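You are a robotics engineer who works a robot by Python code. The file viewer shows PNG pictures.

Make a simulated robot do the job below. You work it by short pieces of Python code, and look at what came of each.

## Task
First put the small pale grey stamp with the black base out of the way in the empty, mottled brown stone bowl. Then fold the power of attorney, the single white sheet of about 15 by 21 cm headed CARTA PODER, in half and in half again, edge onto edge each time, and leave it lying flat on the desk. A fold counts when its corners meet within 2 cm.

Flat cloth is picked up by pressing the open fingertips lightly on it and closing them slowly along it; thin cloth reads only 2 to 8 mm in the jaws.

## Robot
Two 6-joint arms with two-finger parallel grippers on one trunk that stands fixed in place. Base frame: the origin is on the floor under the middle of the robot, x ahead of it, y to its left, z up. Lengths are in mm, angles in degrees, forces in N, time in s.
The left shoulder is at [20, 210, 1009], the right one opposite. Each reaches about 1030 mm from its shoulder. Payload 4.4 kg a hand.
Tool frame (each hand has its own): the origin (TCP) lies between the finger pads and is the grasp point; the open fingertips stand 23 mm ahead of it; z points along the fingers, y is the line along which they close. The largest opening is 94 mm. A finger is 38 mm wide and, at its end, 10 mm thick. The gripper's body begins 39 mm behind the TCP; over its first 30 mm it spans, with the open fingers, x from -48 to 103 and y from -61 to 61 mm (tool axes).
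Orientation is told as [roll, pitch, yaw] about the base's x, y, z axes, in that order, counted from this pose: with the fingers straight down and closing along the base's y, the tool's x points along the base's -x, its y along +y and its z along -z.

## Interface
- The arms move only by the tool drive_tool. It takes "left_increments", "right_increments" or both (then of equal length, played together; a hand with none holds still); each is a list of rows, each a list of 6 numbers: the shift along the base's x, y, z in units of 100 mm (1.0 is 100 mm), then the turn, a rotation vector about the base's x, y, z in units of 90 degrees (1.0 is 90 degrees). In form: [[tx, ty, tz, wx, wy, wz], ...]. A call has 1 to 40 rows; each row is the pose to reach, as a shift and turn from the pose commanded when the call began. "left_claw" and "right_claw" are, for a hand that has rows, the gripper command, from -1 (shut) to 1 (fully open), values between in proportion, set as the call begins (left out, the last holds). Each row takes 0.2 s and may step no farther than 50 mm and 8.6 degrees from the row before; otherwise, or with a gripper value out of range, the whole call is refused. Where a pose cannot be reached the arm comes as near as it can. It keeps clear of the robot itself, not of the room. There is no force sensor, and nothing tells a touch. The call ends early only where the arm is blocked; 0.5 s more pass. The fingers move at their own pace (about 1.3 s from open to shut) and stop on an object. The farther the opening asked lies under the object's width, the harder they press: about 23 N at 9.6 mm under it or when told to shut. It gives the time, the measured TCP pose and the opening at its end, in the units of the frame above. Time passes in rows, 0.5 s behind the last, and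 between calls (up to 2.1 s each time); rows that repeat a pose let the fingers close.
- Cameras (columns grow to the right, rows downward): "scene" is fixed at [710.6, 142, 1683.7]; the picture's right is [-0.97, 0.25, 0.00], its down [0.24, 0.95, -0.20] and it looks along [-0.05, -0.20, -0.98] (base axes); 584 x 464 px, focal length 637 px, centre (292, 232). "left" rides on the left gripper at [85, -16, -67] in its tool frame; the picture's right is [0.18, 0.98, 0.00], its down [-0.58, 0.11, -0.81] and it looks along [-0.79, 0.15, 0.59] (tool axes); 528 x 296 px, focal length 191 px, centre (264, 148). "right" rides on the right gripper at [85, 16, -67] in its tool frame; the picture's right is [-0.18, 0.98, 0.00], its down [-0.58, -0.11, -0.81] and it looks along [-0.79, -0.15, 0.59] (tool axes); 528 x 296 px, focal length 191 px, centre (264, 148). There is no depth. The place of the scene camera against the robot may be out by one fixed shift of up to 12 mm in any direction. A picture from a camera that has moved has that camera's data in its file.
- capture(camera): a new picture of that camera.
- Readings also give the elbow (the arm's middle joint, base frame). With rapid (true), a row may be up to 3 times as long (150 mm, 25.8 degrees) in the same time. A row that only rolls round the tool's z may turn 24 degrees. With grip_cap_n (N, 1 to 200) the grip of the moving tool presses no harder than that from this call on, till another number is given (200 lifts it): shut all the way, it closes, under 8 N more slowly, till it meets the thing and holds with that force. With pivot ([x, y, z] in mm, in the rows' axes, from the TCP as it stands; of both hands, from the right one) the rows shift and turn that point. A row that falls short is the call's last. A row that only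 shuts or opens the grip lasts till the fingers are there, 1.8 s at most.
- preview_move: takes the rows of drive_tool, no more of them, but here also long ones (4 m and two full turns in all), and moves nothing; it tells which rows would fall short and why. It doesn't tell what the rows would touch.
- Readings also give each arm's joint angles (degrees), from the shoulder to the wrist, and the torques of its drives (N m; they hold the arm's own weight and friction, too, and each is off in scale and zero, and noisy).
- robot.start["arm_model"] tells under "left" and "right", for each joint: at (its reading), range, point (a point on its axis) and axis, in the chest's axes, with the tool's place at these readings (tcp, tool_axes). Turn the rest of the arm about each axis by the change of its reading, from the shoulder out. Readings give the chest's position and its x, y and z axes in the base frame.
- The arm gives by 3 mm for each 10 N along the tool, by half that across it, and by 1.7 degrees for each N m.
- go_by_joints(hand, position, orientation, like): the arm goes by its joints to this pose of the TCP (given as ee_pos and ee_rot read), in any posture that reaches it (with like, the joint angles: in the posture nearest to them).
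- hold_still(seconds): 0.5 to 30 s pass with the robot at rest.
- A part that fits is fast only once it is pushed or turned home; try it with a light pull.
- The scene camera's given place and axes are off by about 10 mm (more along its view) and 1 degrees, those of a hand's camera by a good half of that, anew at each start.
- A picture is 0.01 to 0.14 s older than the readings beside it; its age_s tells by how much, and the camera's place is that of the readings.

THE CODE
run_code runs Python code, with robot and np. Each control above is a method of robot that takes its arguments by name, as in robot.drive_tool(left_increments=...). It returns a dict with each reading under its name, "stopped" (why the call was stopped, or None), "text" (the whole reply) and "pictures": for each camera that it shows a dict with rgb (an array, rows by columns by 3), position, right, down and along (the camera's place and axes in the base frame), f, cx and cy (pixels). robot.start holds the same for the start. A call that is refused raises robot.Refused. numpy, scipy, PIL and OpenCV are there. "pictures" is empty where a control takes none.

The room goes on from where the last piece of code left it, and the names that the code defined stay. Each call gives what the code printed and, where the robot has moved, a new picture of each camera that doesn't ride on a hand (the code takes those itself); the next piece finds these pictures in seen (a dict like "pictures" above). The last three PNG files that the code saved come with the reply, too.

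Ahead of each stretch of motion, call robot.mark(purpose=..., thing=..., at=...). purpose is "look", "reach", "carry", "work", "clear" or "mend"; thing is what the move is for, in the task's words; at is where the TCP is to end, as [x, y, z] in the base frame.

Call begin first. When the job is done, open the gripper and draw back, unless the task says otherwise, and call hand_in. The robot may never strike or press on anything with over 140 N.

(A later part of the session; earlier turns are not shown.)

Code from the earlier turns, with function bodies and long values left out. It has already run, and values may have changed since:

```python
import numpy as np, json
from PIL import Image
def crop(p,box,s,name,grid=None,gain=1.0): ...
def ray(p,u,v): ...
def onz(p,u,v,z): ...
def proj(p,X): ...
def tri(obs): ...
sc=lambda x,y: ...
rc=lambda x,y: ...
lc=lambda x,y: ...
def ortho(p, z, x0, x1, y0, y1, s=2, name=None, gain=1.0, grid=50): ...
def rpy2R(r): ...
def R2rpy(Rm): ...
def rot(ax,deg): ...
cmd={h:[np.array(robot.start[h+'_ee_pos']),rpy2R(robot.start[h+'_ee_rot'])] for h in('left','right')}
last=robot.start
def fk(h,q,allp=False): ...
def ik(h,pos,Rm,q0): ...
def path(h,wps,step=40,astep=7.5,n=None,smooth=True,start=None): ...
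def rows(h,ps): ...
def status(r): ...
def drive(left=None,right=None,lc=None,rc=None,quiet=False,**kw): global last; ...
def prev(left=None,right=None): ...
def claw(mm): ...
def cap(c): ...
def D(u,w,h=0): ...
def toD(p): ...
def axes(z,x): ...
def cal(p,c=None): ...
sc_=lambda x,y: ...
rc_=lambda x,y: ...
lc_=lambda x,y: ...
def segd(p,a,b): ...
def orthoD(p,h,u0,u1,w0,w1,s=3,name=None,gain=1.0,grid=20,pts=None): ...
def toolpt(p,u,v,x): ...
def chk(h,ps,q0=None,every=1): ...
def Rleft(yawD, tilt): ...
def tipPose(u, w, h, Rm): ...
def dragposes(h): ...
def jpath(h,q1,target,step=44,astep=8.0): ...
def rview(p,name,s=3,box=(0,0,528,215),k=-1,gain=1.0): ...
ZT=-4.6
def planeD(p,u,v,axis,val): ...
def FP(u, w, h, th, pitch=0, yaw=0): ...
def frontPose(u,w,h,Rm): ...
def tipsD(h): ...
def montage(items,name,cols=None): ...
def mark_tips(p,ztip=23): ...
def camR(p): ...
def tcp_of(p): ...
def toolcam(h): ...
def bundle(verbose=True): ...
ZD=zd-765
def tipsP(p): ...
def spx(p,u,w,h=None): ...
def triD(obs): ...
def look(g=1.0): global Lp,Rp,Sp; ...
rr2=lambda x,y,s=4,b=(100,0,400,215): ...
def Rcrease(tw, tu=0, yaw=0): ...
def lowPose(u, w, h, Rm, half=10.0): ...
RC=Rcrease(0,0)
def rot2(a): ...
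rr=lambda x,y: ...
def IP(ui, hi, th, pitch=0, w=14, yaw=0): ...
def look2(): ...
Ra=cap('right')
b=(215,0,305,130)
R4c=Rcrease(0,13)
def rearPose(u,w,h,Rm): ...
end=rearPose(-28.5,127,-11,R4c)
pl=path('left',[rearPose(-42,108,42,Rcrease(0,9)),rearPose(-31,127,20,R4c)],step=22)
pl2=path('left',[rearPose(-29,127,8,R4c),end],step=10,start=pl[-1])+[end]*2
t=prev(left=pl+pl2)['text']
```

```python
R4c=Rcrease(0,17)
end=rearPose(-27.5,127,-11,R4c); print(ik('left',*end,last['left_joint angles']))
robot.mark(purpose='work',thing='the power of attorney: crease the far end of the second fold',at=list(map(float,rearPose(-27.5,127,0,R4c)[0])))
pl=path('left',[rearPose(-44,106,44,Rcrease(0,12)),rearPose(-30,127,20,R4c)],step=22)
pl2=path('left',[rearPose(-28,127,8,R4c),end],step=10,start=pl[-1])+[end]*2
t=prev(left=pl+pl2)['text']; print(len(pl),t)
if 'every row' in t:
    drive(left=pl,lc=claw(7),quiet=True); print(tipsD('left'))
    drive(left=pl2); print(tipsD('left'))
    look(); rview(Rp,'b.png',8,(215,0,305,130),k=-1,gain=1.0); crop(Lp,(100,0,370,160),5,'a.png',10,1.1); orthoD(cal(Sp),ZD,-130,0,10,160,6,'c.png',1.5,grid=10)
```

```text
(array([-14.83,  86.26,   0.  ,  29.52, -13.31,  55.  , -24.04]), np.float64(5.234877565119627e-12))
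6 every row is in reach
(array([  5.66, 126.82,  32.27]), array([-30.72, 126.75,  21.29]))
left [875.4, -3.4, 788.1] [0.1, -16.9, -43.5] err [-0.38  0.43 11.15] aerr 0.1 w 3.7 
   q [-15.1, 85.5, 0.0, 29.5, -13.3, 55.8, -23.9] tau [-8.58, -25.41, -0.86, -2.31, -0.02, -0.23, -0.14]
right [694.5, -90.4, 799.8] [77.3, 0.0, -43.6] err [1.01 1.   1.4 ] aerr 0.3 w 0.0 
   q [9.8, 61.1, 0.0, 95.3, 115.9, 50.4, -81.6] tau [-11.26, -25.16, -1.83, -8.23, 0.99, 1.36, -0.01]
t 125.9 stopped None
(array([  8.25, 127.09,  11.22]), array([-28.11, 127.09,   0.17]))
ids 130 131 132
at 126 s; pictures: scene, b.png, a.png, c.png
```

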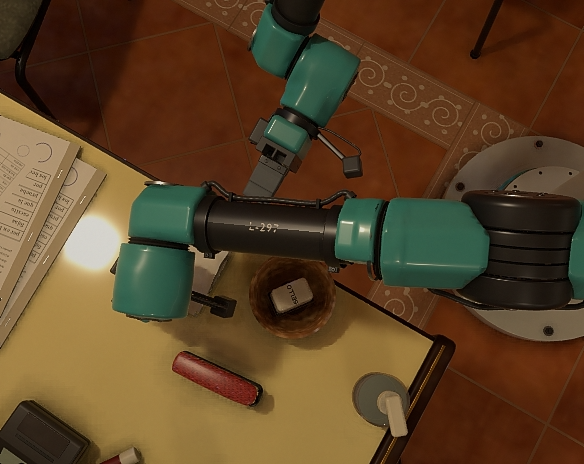

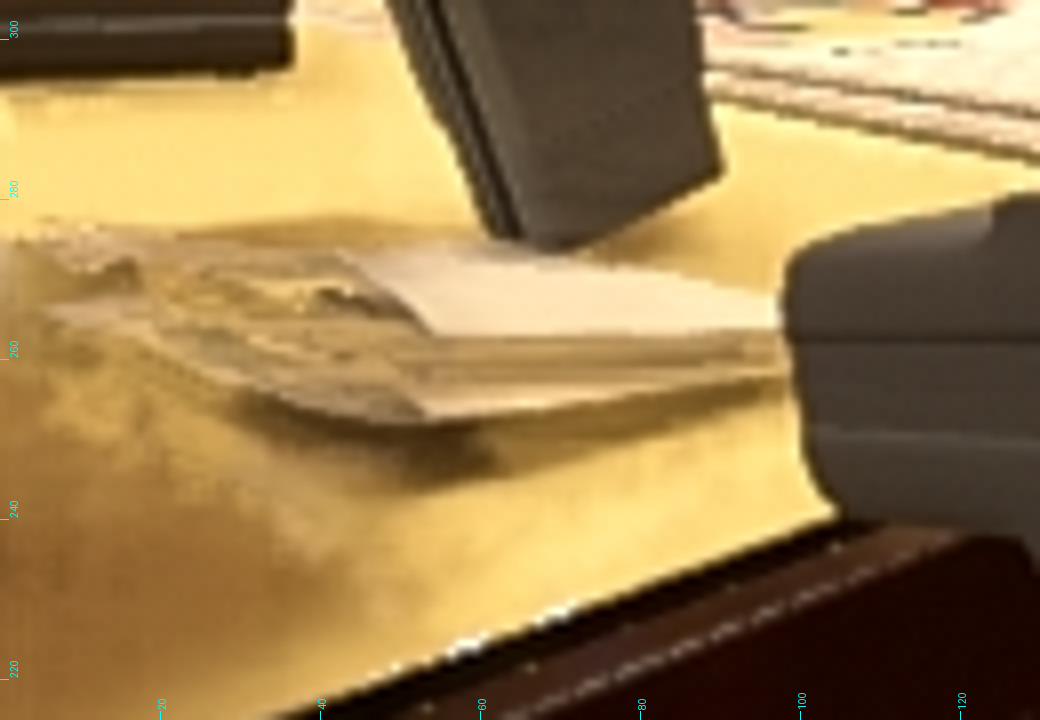

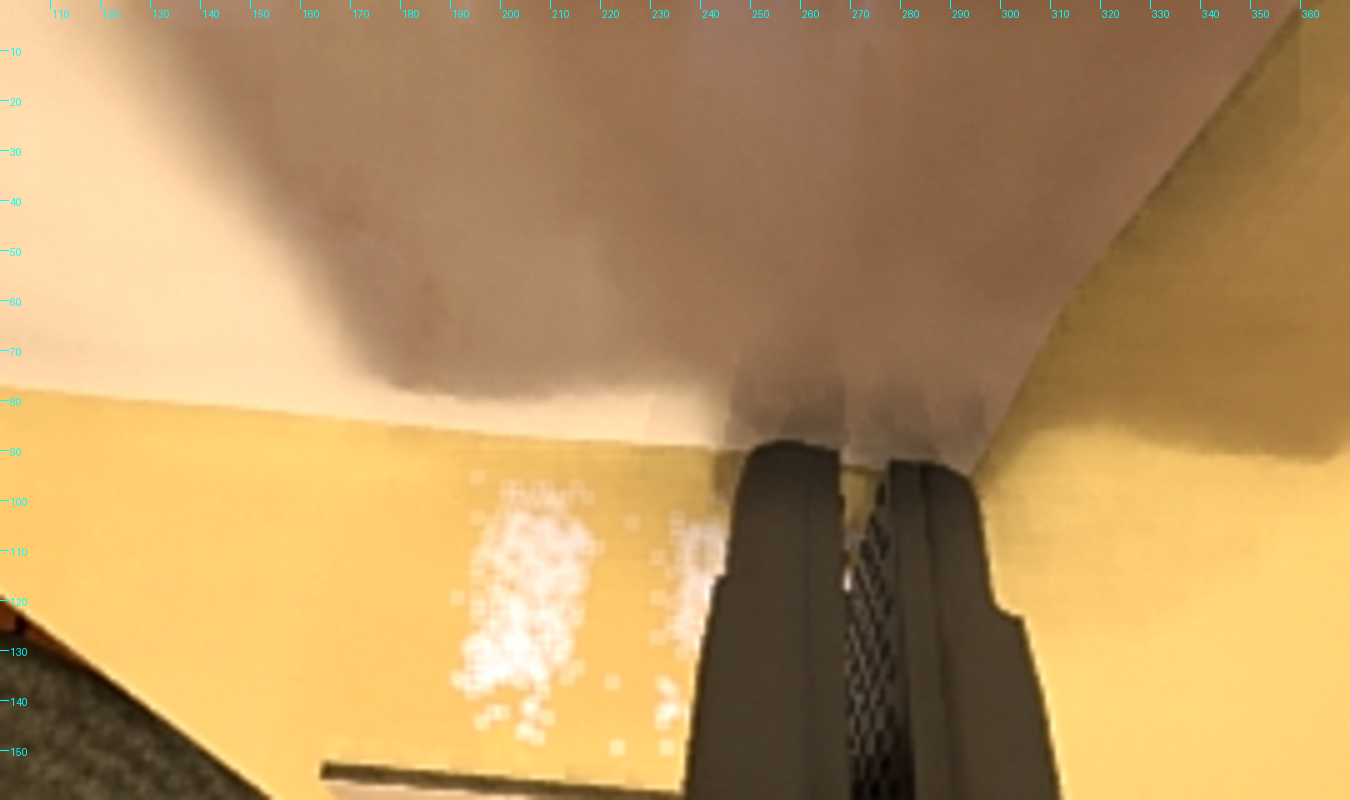

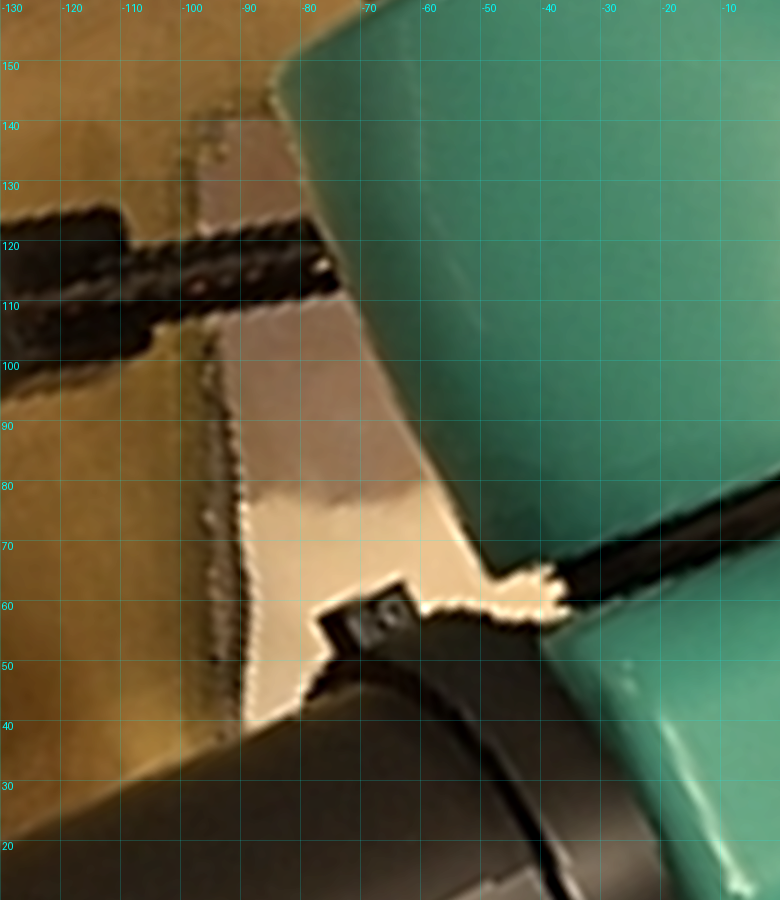

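```python
robot.mark(purpose='clear',thing='the folded power of attorney',at=list(map(float,lowPose(-72,100,66,Rcrease(0,4))[0])))
drive(left=path('left',[rearPose(-29,127,24,R4c),lowPose(-72,100,66,Rcrease(0,4))],step=22))
look(); rview(Rp,'b.png',8,(215,0,305,130),k=-1,gain=1.0); crop(Lp,(150,0,380,130),6,'a.png',10,1.0); orthoD(cal(Sp),ZD,-130,0,10,160,6,'c.png',1.5,grid=10)
```

```text
left [814.3, 16.5, 849.2] [-0.1, -4.1, -43.4] err [-1.14  0.3  -1.47] aerr 0.2 w 7.1 
   q [-17.6, 72.5, 0.0, 50.5, -19.9, 61.0, -16.0] tau [-13.28, -41.48, -0.99, -8.24, -0.93, -0.27, -0.03]
right [694.8, -90.5, 799.5] [77.3, 0.0, -43.6] err [1.31 0.9  1.1 ] aerr 0.3 w 0.0 
   q [9.8, 61.1, 0.0, 95.3, 115.9, 50.4, -81.6] tau [-11.57, -25.52, -1.35, -8.23, 1.06, 1.25, -0.12]
t 127.8 stopped None
ids 133 134 135
at 128 s; pictures: scene, b.png, a.png, c.png
```

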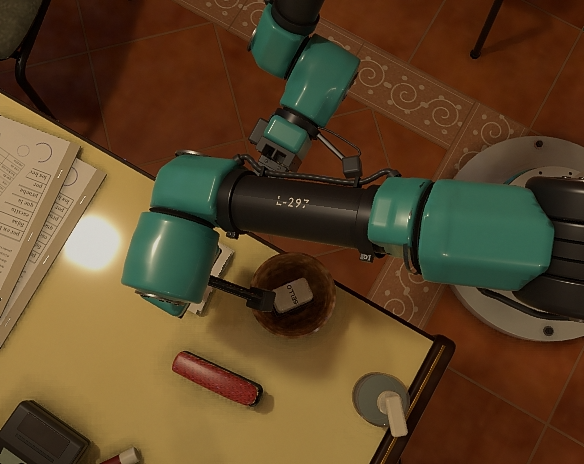

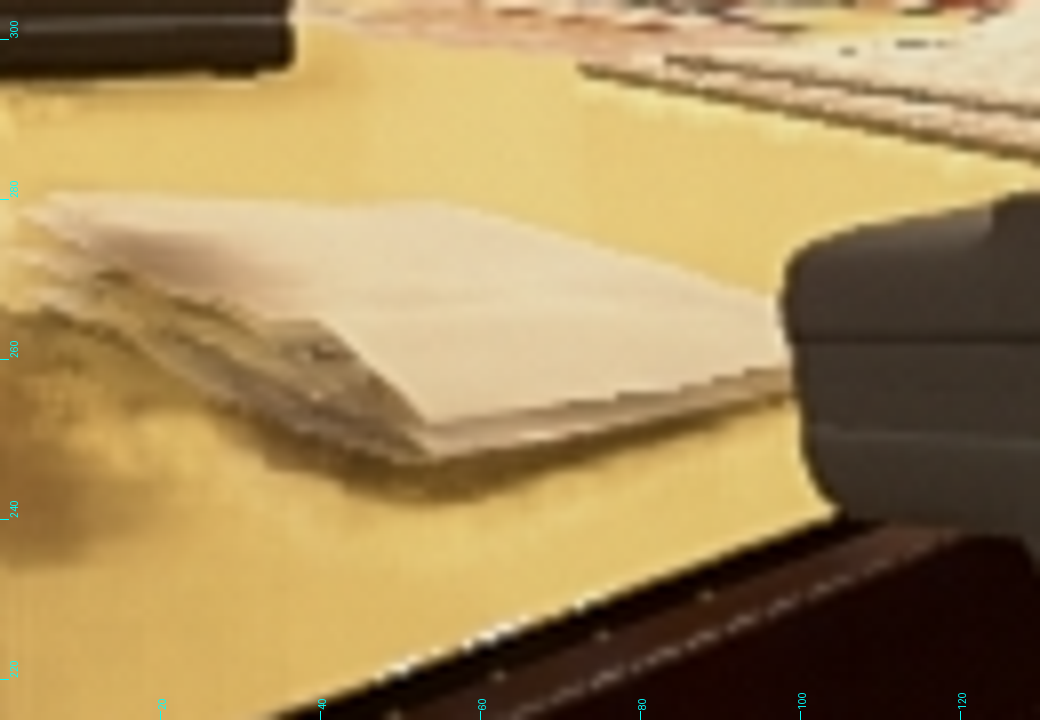

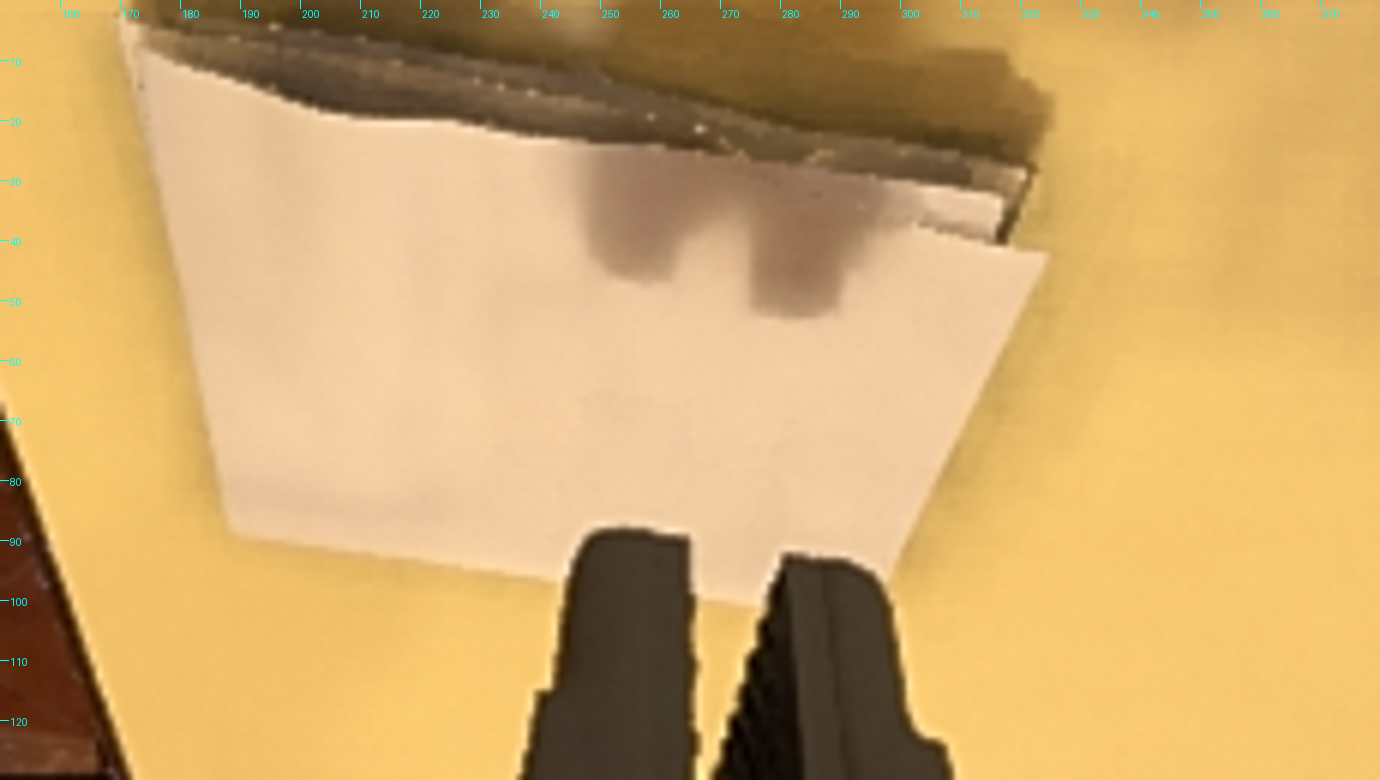

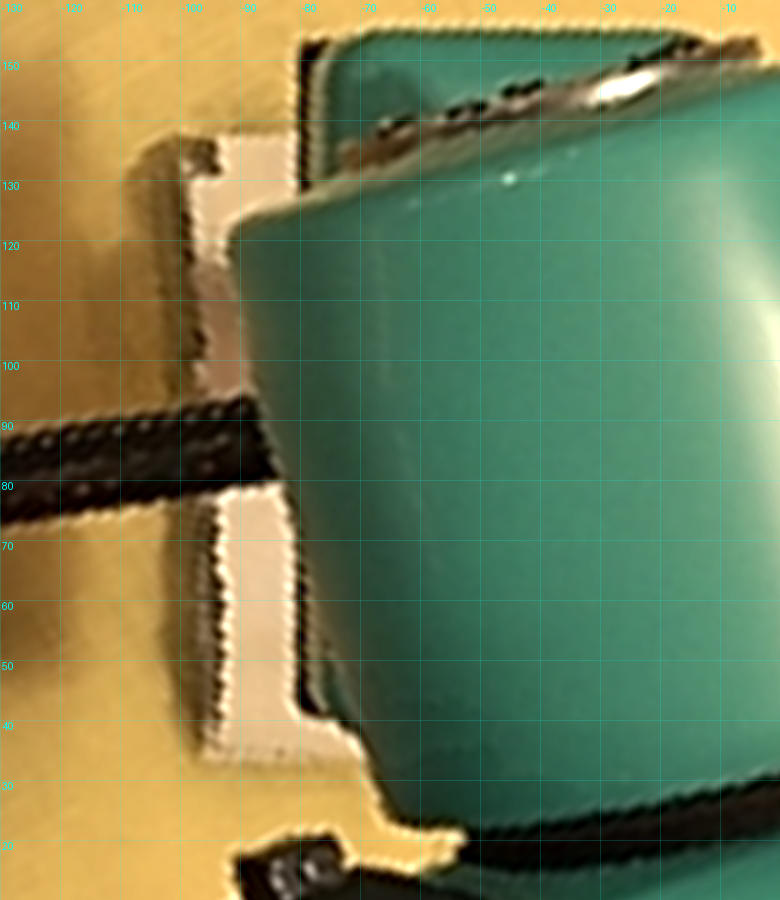

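```python
look()
print(cmd)
```

```text
ids 136 137 138
{'left': [array([815.44,  16.2 , 850.67]), array([[-0.72,  0.69,  0.05],
       [ 0.69,  0.73, -0.05],
       [-0.07,  0.  , -1.  ]])], 'right': [array([693.49, -91.4 , 798.4 ]), array([[-0.73,  0.15,  0.67],
       [ 0.69,  0.16,  0.71],
       [ 0.  ,  0.97, -0.22]])]}
at 128 s; pictures: a.png, b.png, c.png
```

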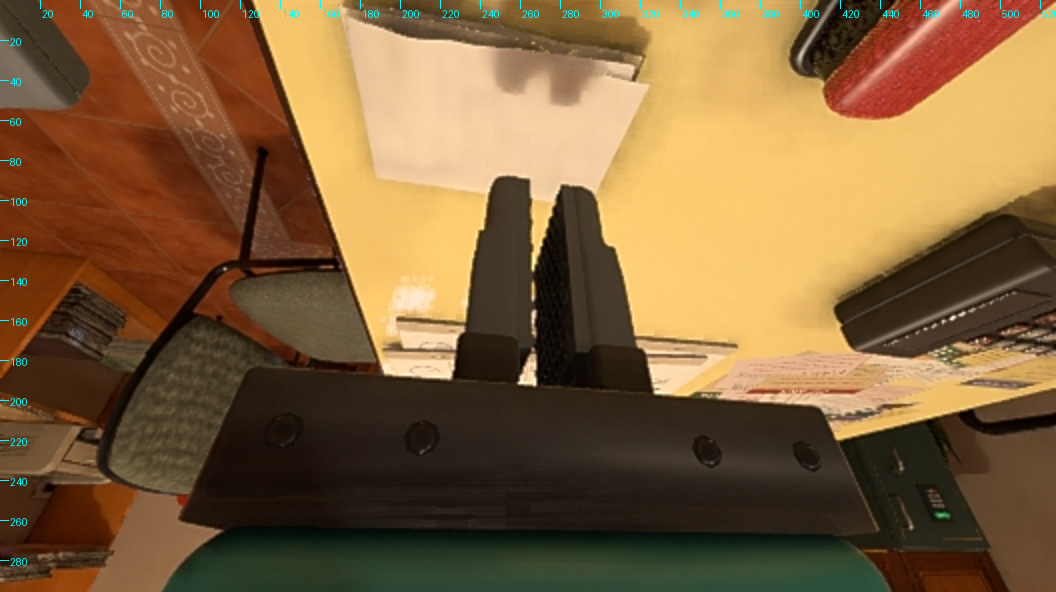

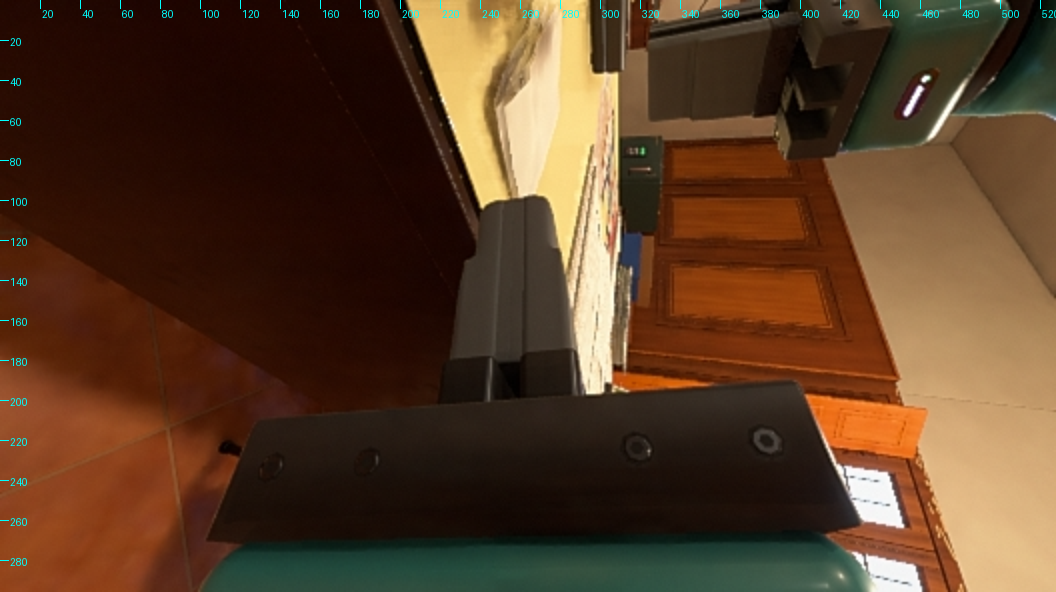

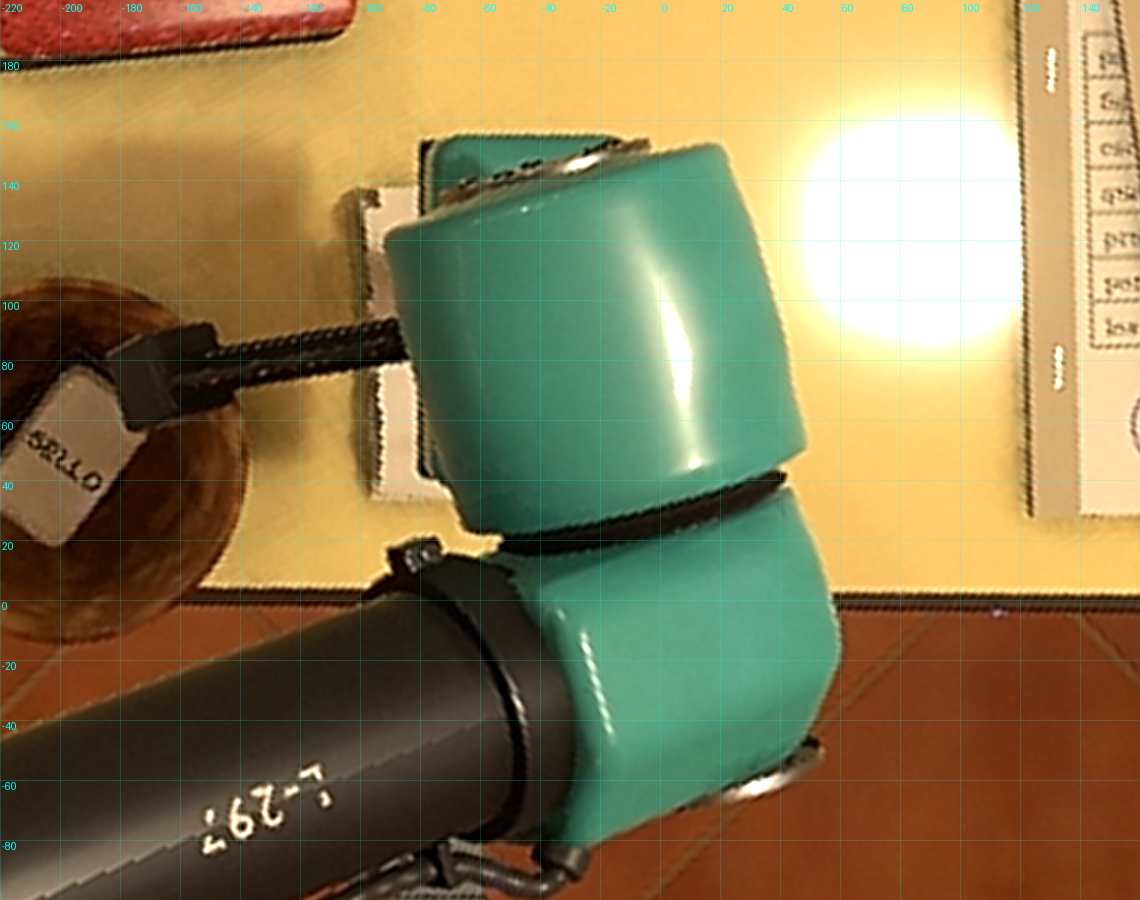

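```python
crop(Lp,(160,0,340,110),6,'a.png',10,1.0)
crop(Rp,(230,0,300,110),9,'b.png',10,1.0)
print(toD(Lp['position']),toD(Rp['position']))
```

```text
[-161.97   84.24  145.9 ] [-175.24 -122.59   63.7 ]
at 128 s; pictures: a.png, b.png
```

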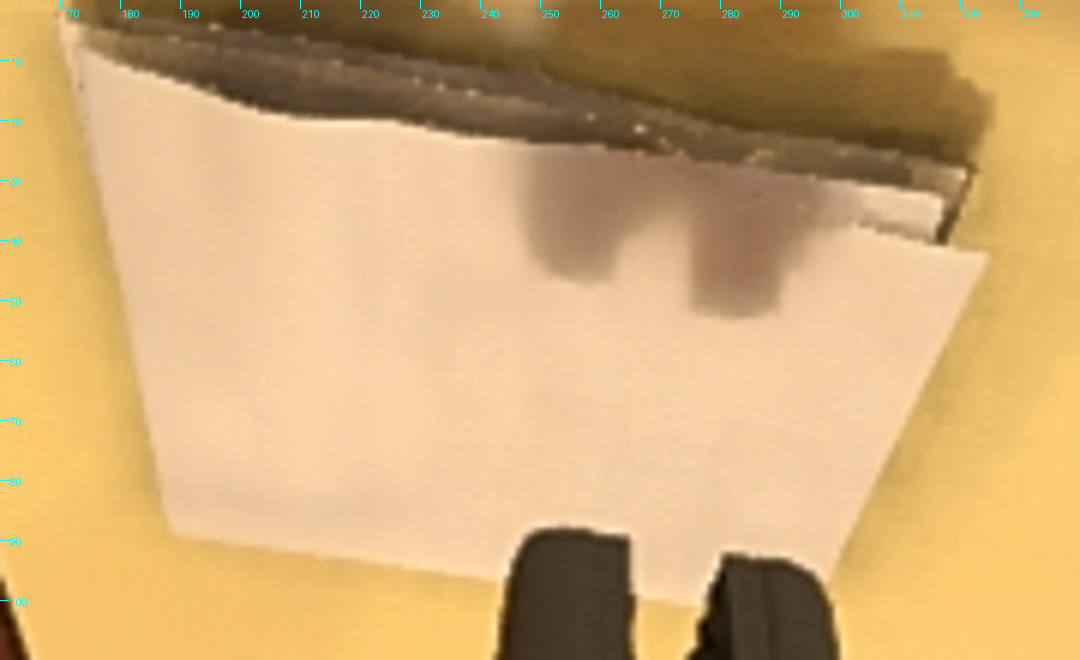

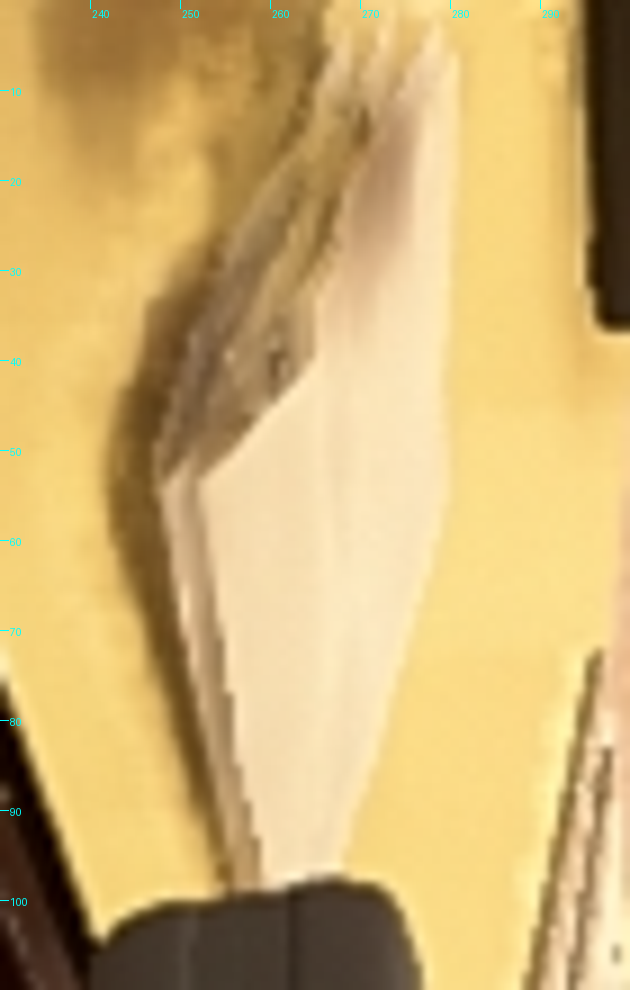

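```python
print('far top',triD([(Lp,324.7,42.3),(Rp,279,2)]))
print('far 2nd',triD([(Lp,317,32.6),(Rp,274,2)]))
print('far bottom',triD([(Lp,322,27.5),(Rp,268,3.5)]))
print('near top',triD([(Lp,172.5,7.5),(Rp,252,53.5)]))
print('near bottom',triD([(Lp,170,1.5),(Rp,247.7,53.5)]))
print('ridge',triD([(Lp,205,19),(Rp,265,39.5)]))
for h in (0,5,10,15,20): print(h, planeD(Lp,324.7,42.3,2,ZD+h), planeD(Lp,322,27.5,2,ZD+h))
```

```text
far top (array([-96.66, 137.15,  15.96]), array([2., 2.]))
far 2nd (array([-99.46, 130.8 ,  11.6 ]), array([1.7, 1.7]))
far bottom (array([-98.41, 135.71,   2.96]), array([0.7, 0.7]))
near top (array([-94.28,  35.57,   8.85]), array([0.8, 0.8]))
near bottom (array([-95.79,  33.53,   5.69]), array([0.6, 0.6]))
ridge (array([-95.04,  56.95,  16.15]), array([0.9, 0.9]))
0 [-86.76 143.42  -5.37] [-96.42 136.7   -5.37]
5 [-89.19 141.42  -0.37] [-98.52 134.93  -0.37]
10 [-91.61 139.42   4.63] [-100.62  133.16    4.63]
15 [-94.04 137.42   9.63] [-102.73  131.39    9.63]
20 [-96.47 135.43  14.63] [-104.83  129.61   14.63]
at 128 s; pictures: none, as the robot has not moved
```

```python
RL=cmd['left'][1]
Lw=[(np.array([775.,45,925]),RL),(np.array([665.,125,1000]),RL)]
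Rw=[FP(-88,-135,85,180,13)]
pl=path('left',Lw,step=42)
pr=path('right',Rw,n=len(pl))
print(len(pl),len(pr))
print(prev(left=pl,right=pr)['text'])
print(last['text'])
```

```text
8 8
every row is in reach
time_s: 127.8
left_ee_pos: [814.3, 16.5, 849.2]
left_ee_rot: [-0.1, -4.1, -43.4]
left_grip_width: 7.1
left_joint angles: [-17.6, 72.5, 0.0, 50.5, -19.9, 61.0, -16.0]
left_joint torques: [-13.28, -41.48, -0.99, -8.24, -0.93, -0.27, -0.03]
left_elbow: [455.2, 113.9, 1154.1]
right_ee_pos: [694.8, -90.5, 799.5]
right_ee_rot: [77.3, 0.0, -43.6]
right_grip_width: 0.0
right_joint angles: [9.8, 61.1, 0.0, 95.3, 115.9, 50.4, -81.6]
right_joint torques: [-11.57, -25.52, -1.35, -8.23, 1.06, 1.25, -0.12]
right_elbow: [442.8, -343.7, 1161.8]
left joints allow a turn about the tool's z of: [150.0, -180.0]
chest position: [0.9, -0.3, 1008.4]
chest axes: [[1.0, 0.0, -0.0001], [0.0, 1.0, 0.0], [0.0001, 0.0, 1.0]]
at 128 s; pictures: scene
```

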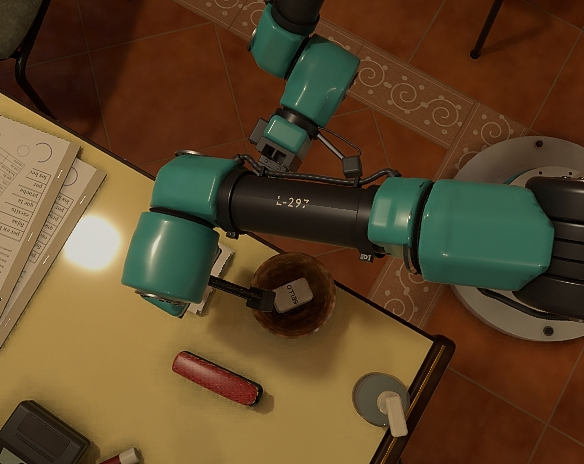

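```python
robot.mark(purpose='clear',thing='the folded power of attorney',at=[665,125,1000])
r=drive(left=pl,right=pr,lc=1,rc=1)
look()
crop(Sp,(0,0,584,464),2,'a.png',None,1.3)
```

```text
left [664.0, 124.6, 999.0] [0.1, -4.2, -43.4] err [-1.  -0.4 -1. ] aerr 0.2 w 93.8 
   q [-17.4, 39.3, 0.0, 94.0, -22.6, 51.0, -11.7] tau [-10.57, -28.79, -0.9, -7.93, -0.79, -0.27, -0.09]
right [642.4, -147.4, 845.9] [76.9, -0.2, -43.7] err [-0.84 -3.05  0.5 ] aerr 0.3 w 93.8 
   q [14.2, 51.8, 0.0, 105.6, 112.1, 52.0, -82.2] tau [-10.97, -23.17, -1.67, -7.61, 0.87, 1.48, -0.04]
t 129.8 stopped None
ids 139 140 141
at 130 s; pictures: scene, b.png, c.png, a.png
```

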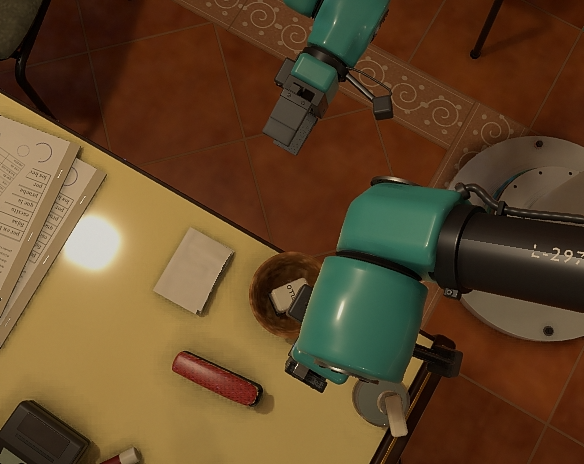

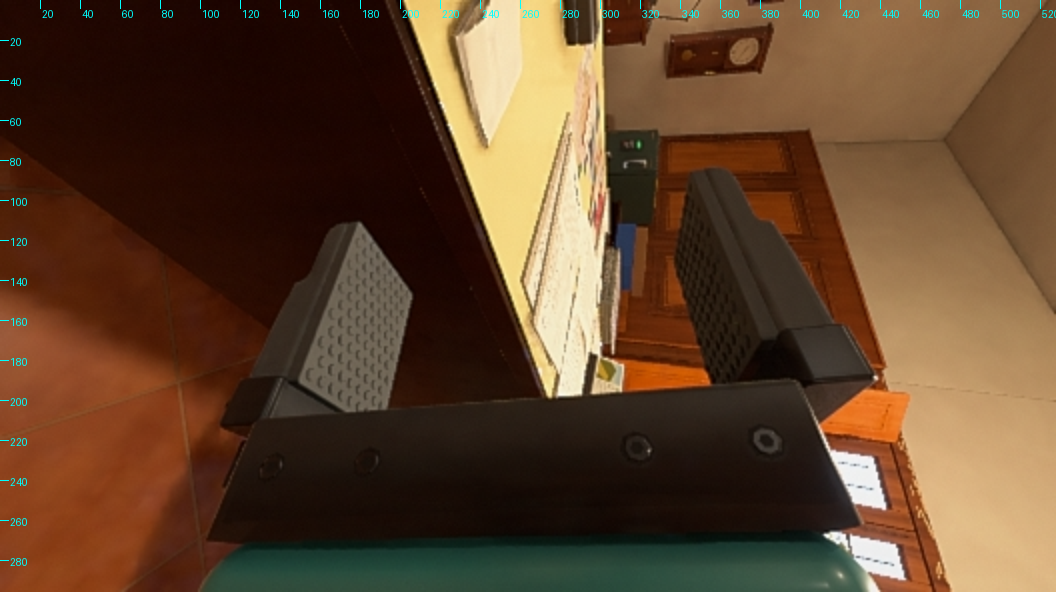

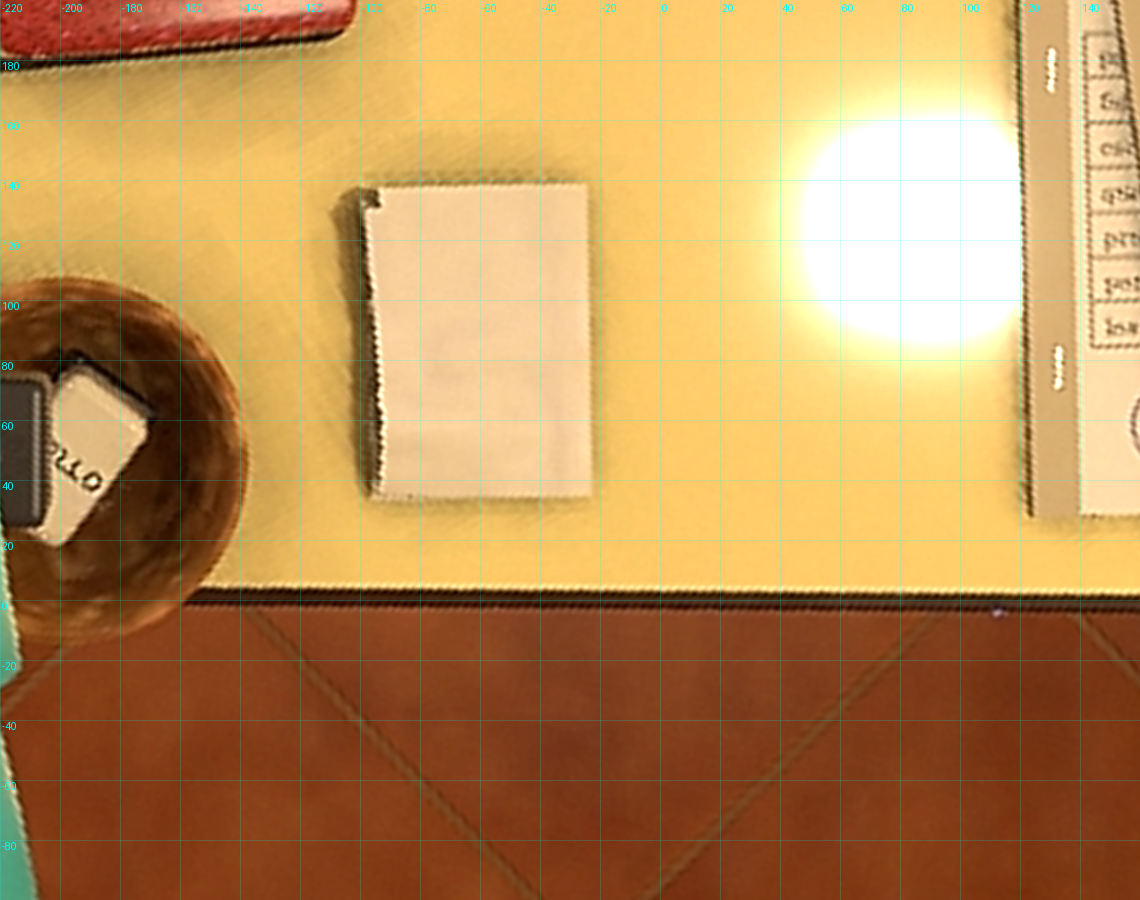

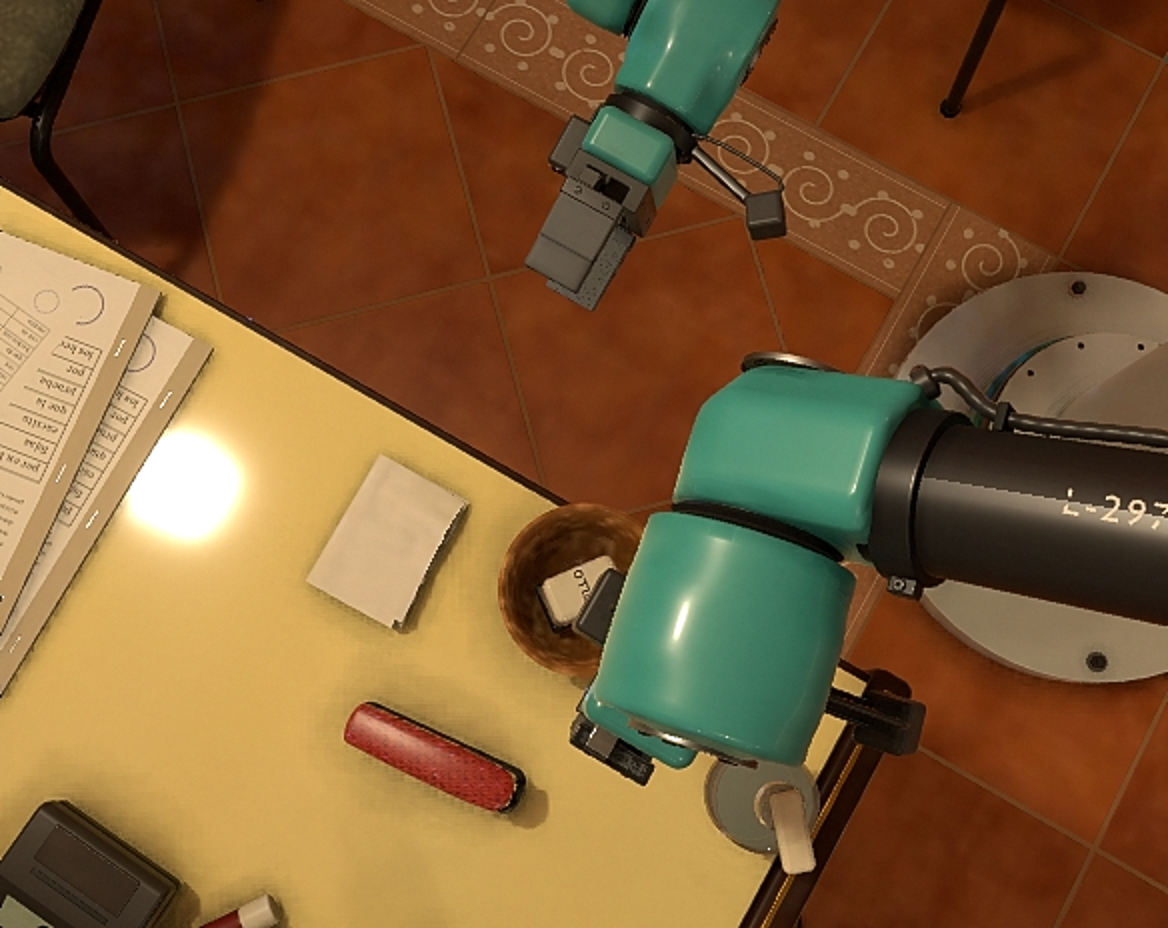

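```python
a=robot.start['pictures']['scene']['rgb']; b=Sp['rgb']
Image.fromarray(np.clip(np.hstack([a,b]).astype(float)*1.3,0,255).astype(np.uint8)).save('a.png')
crop(Lp,(0,0,528,296),2,'b.png',20,1.0)
```

```text
at 130 s; pictures: a.png, b.png
```

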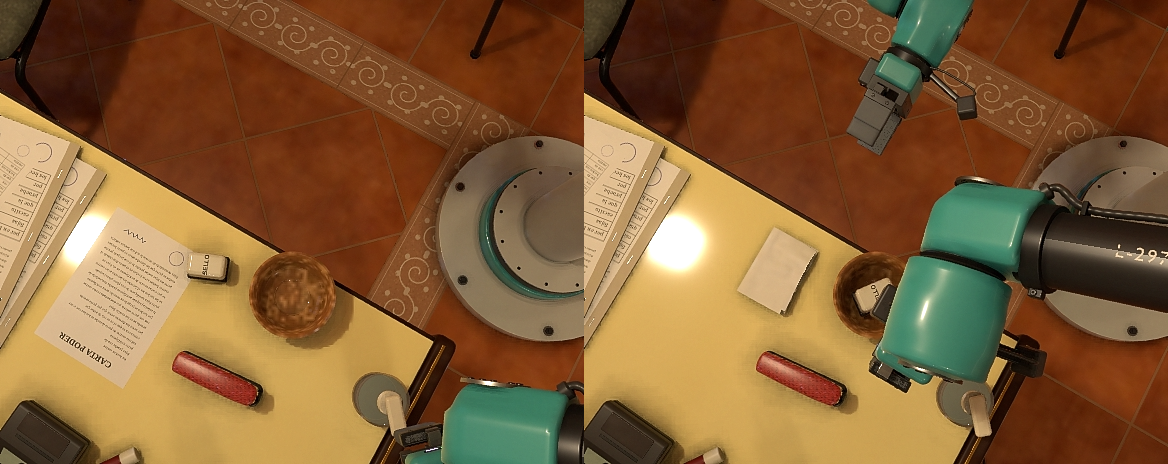

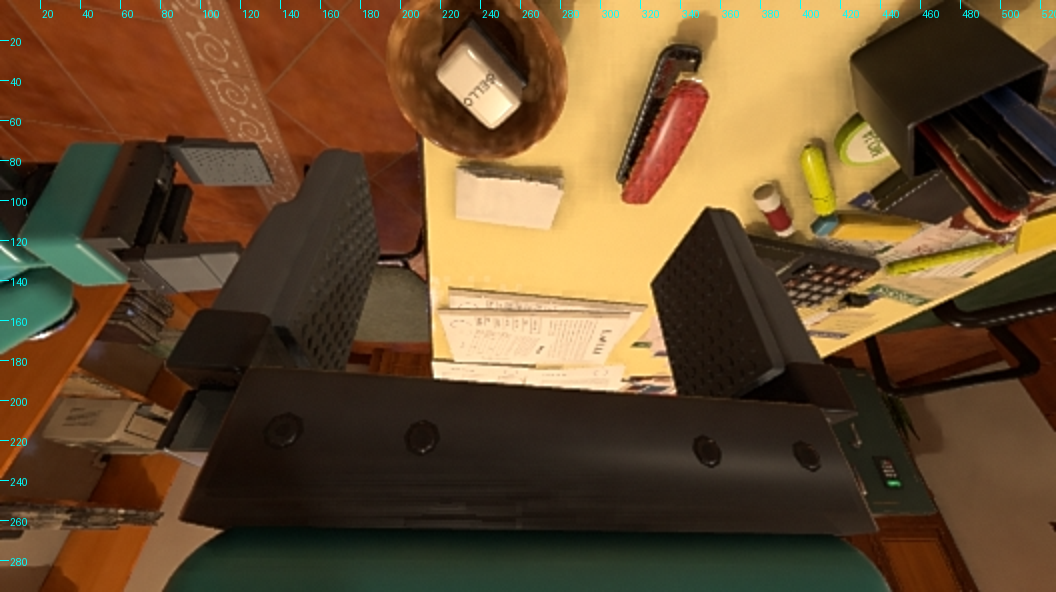

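Request:
hand_in()

```text
Handed in.
```

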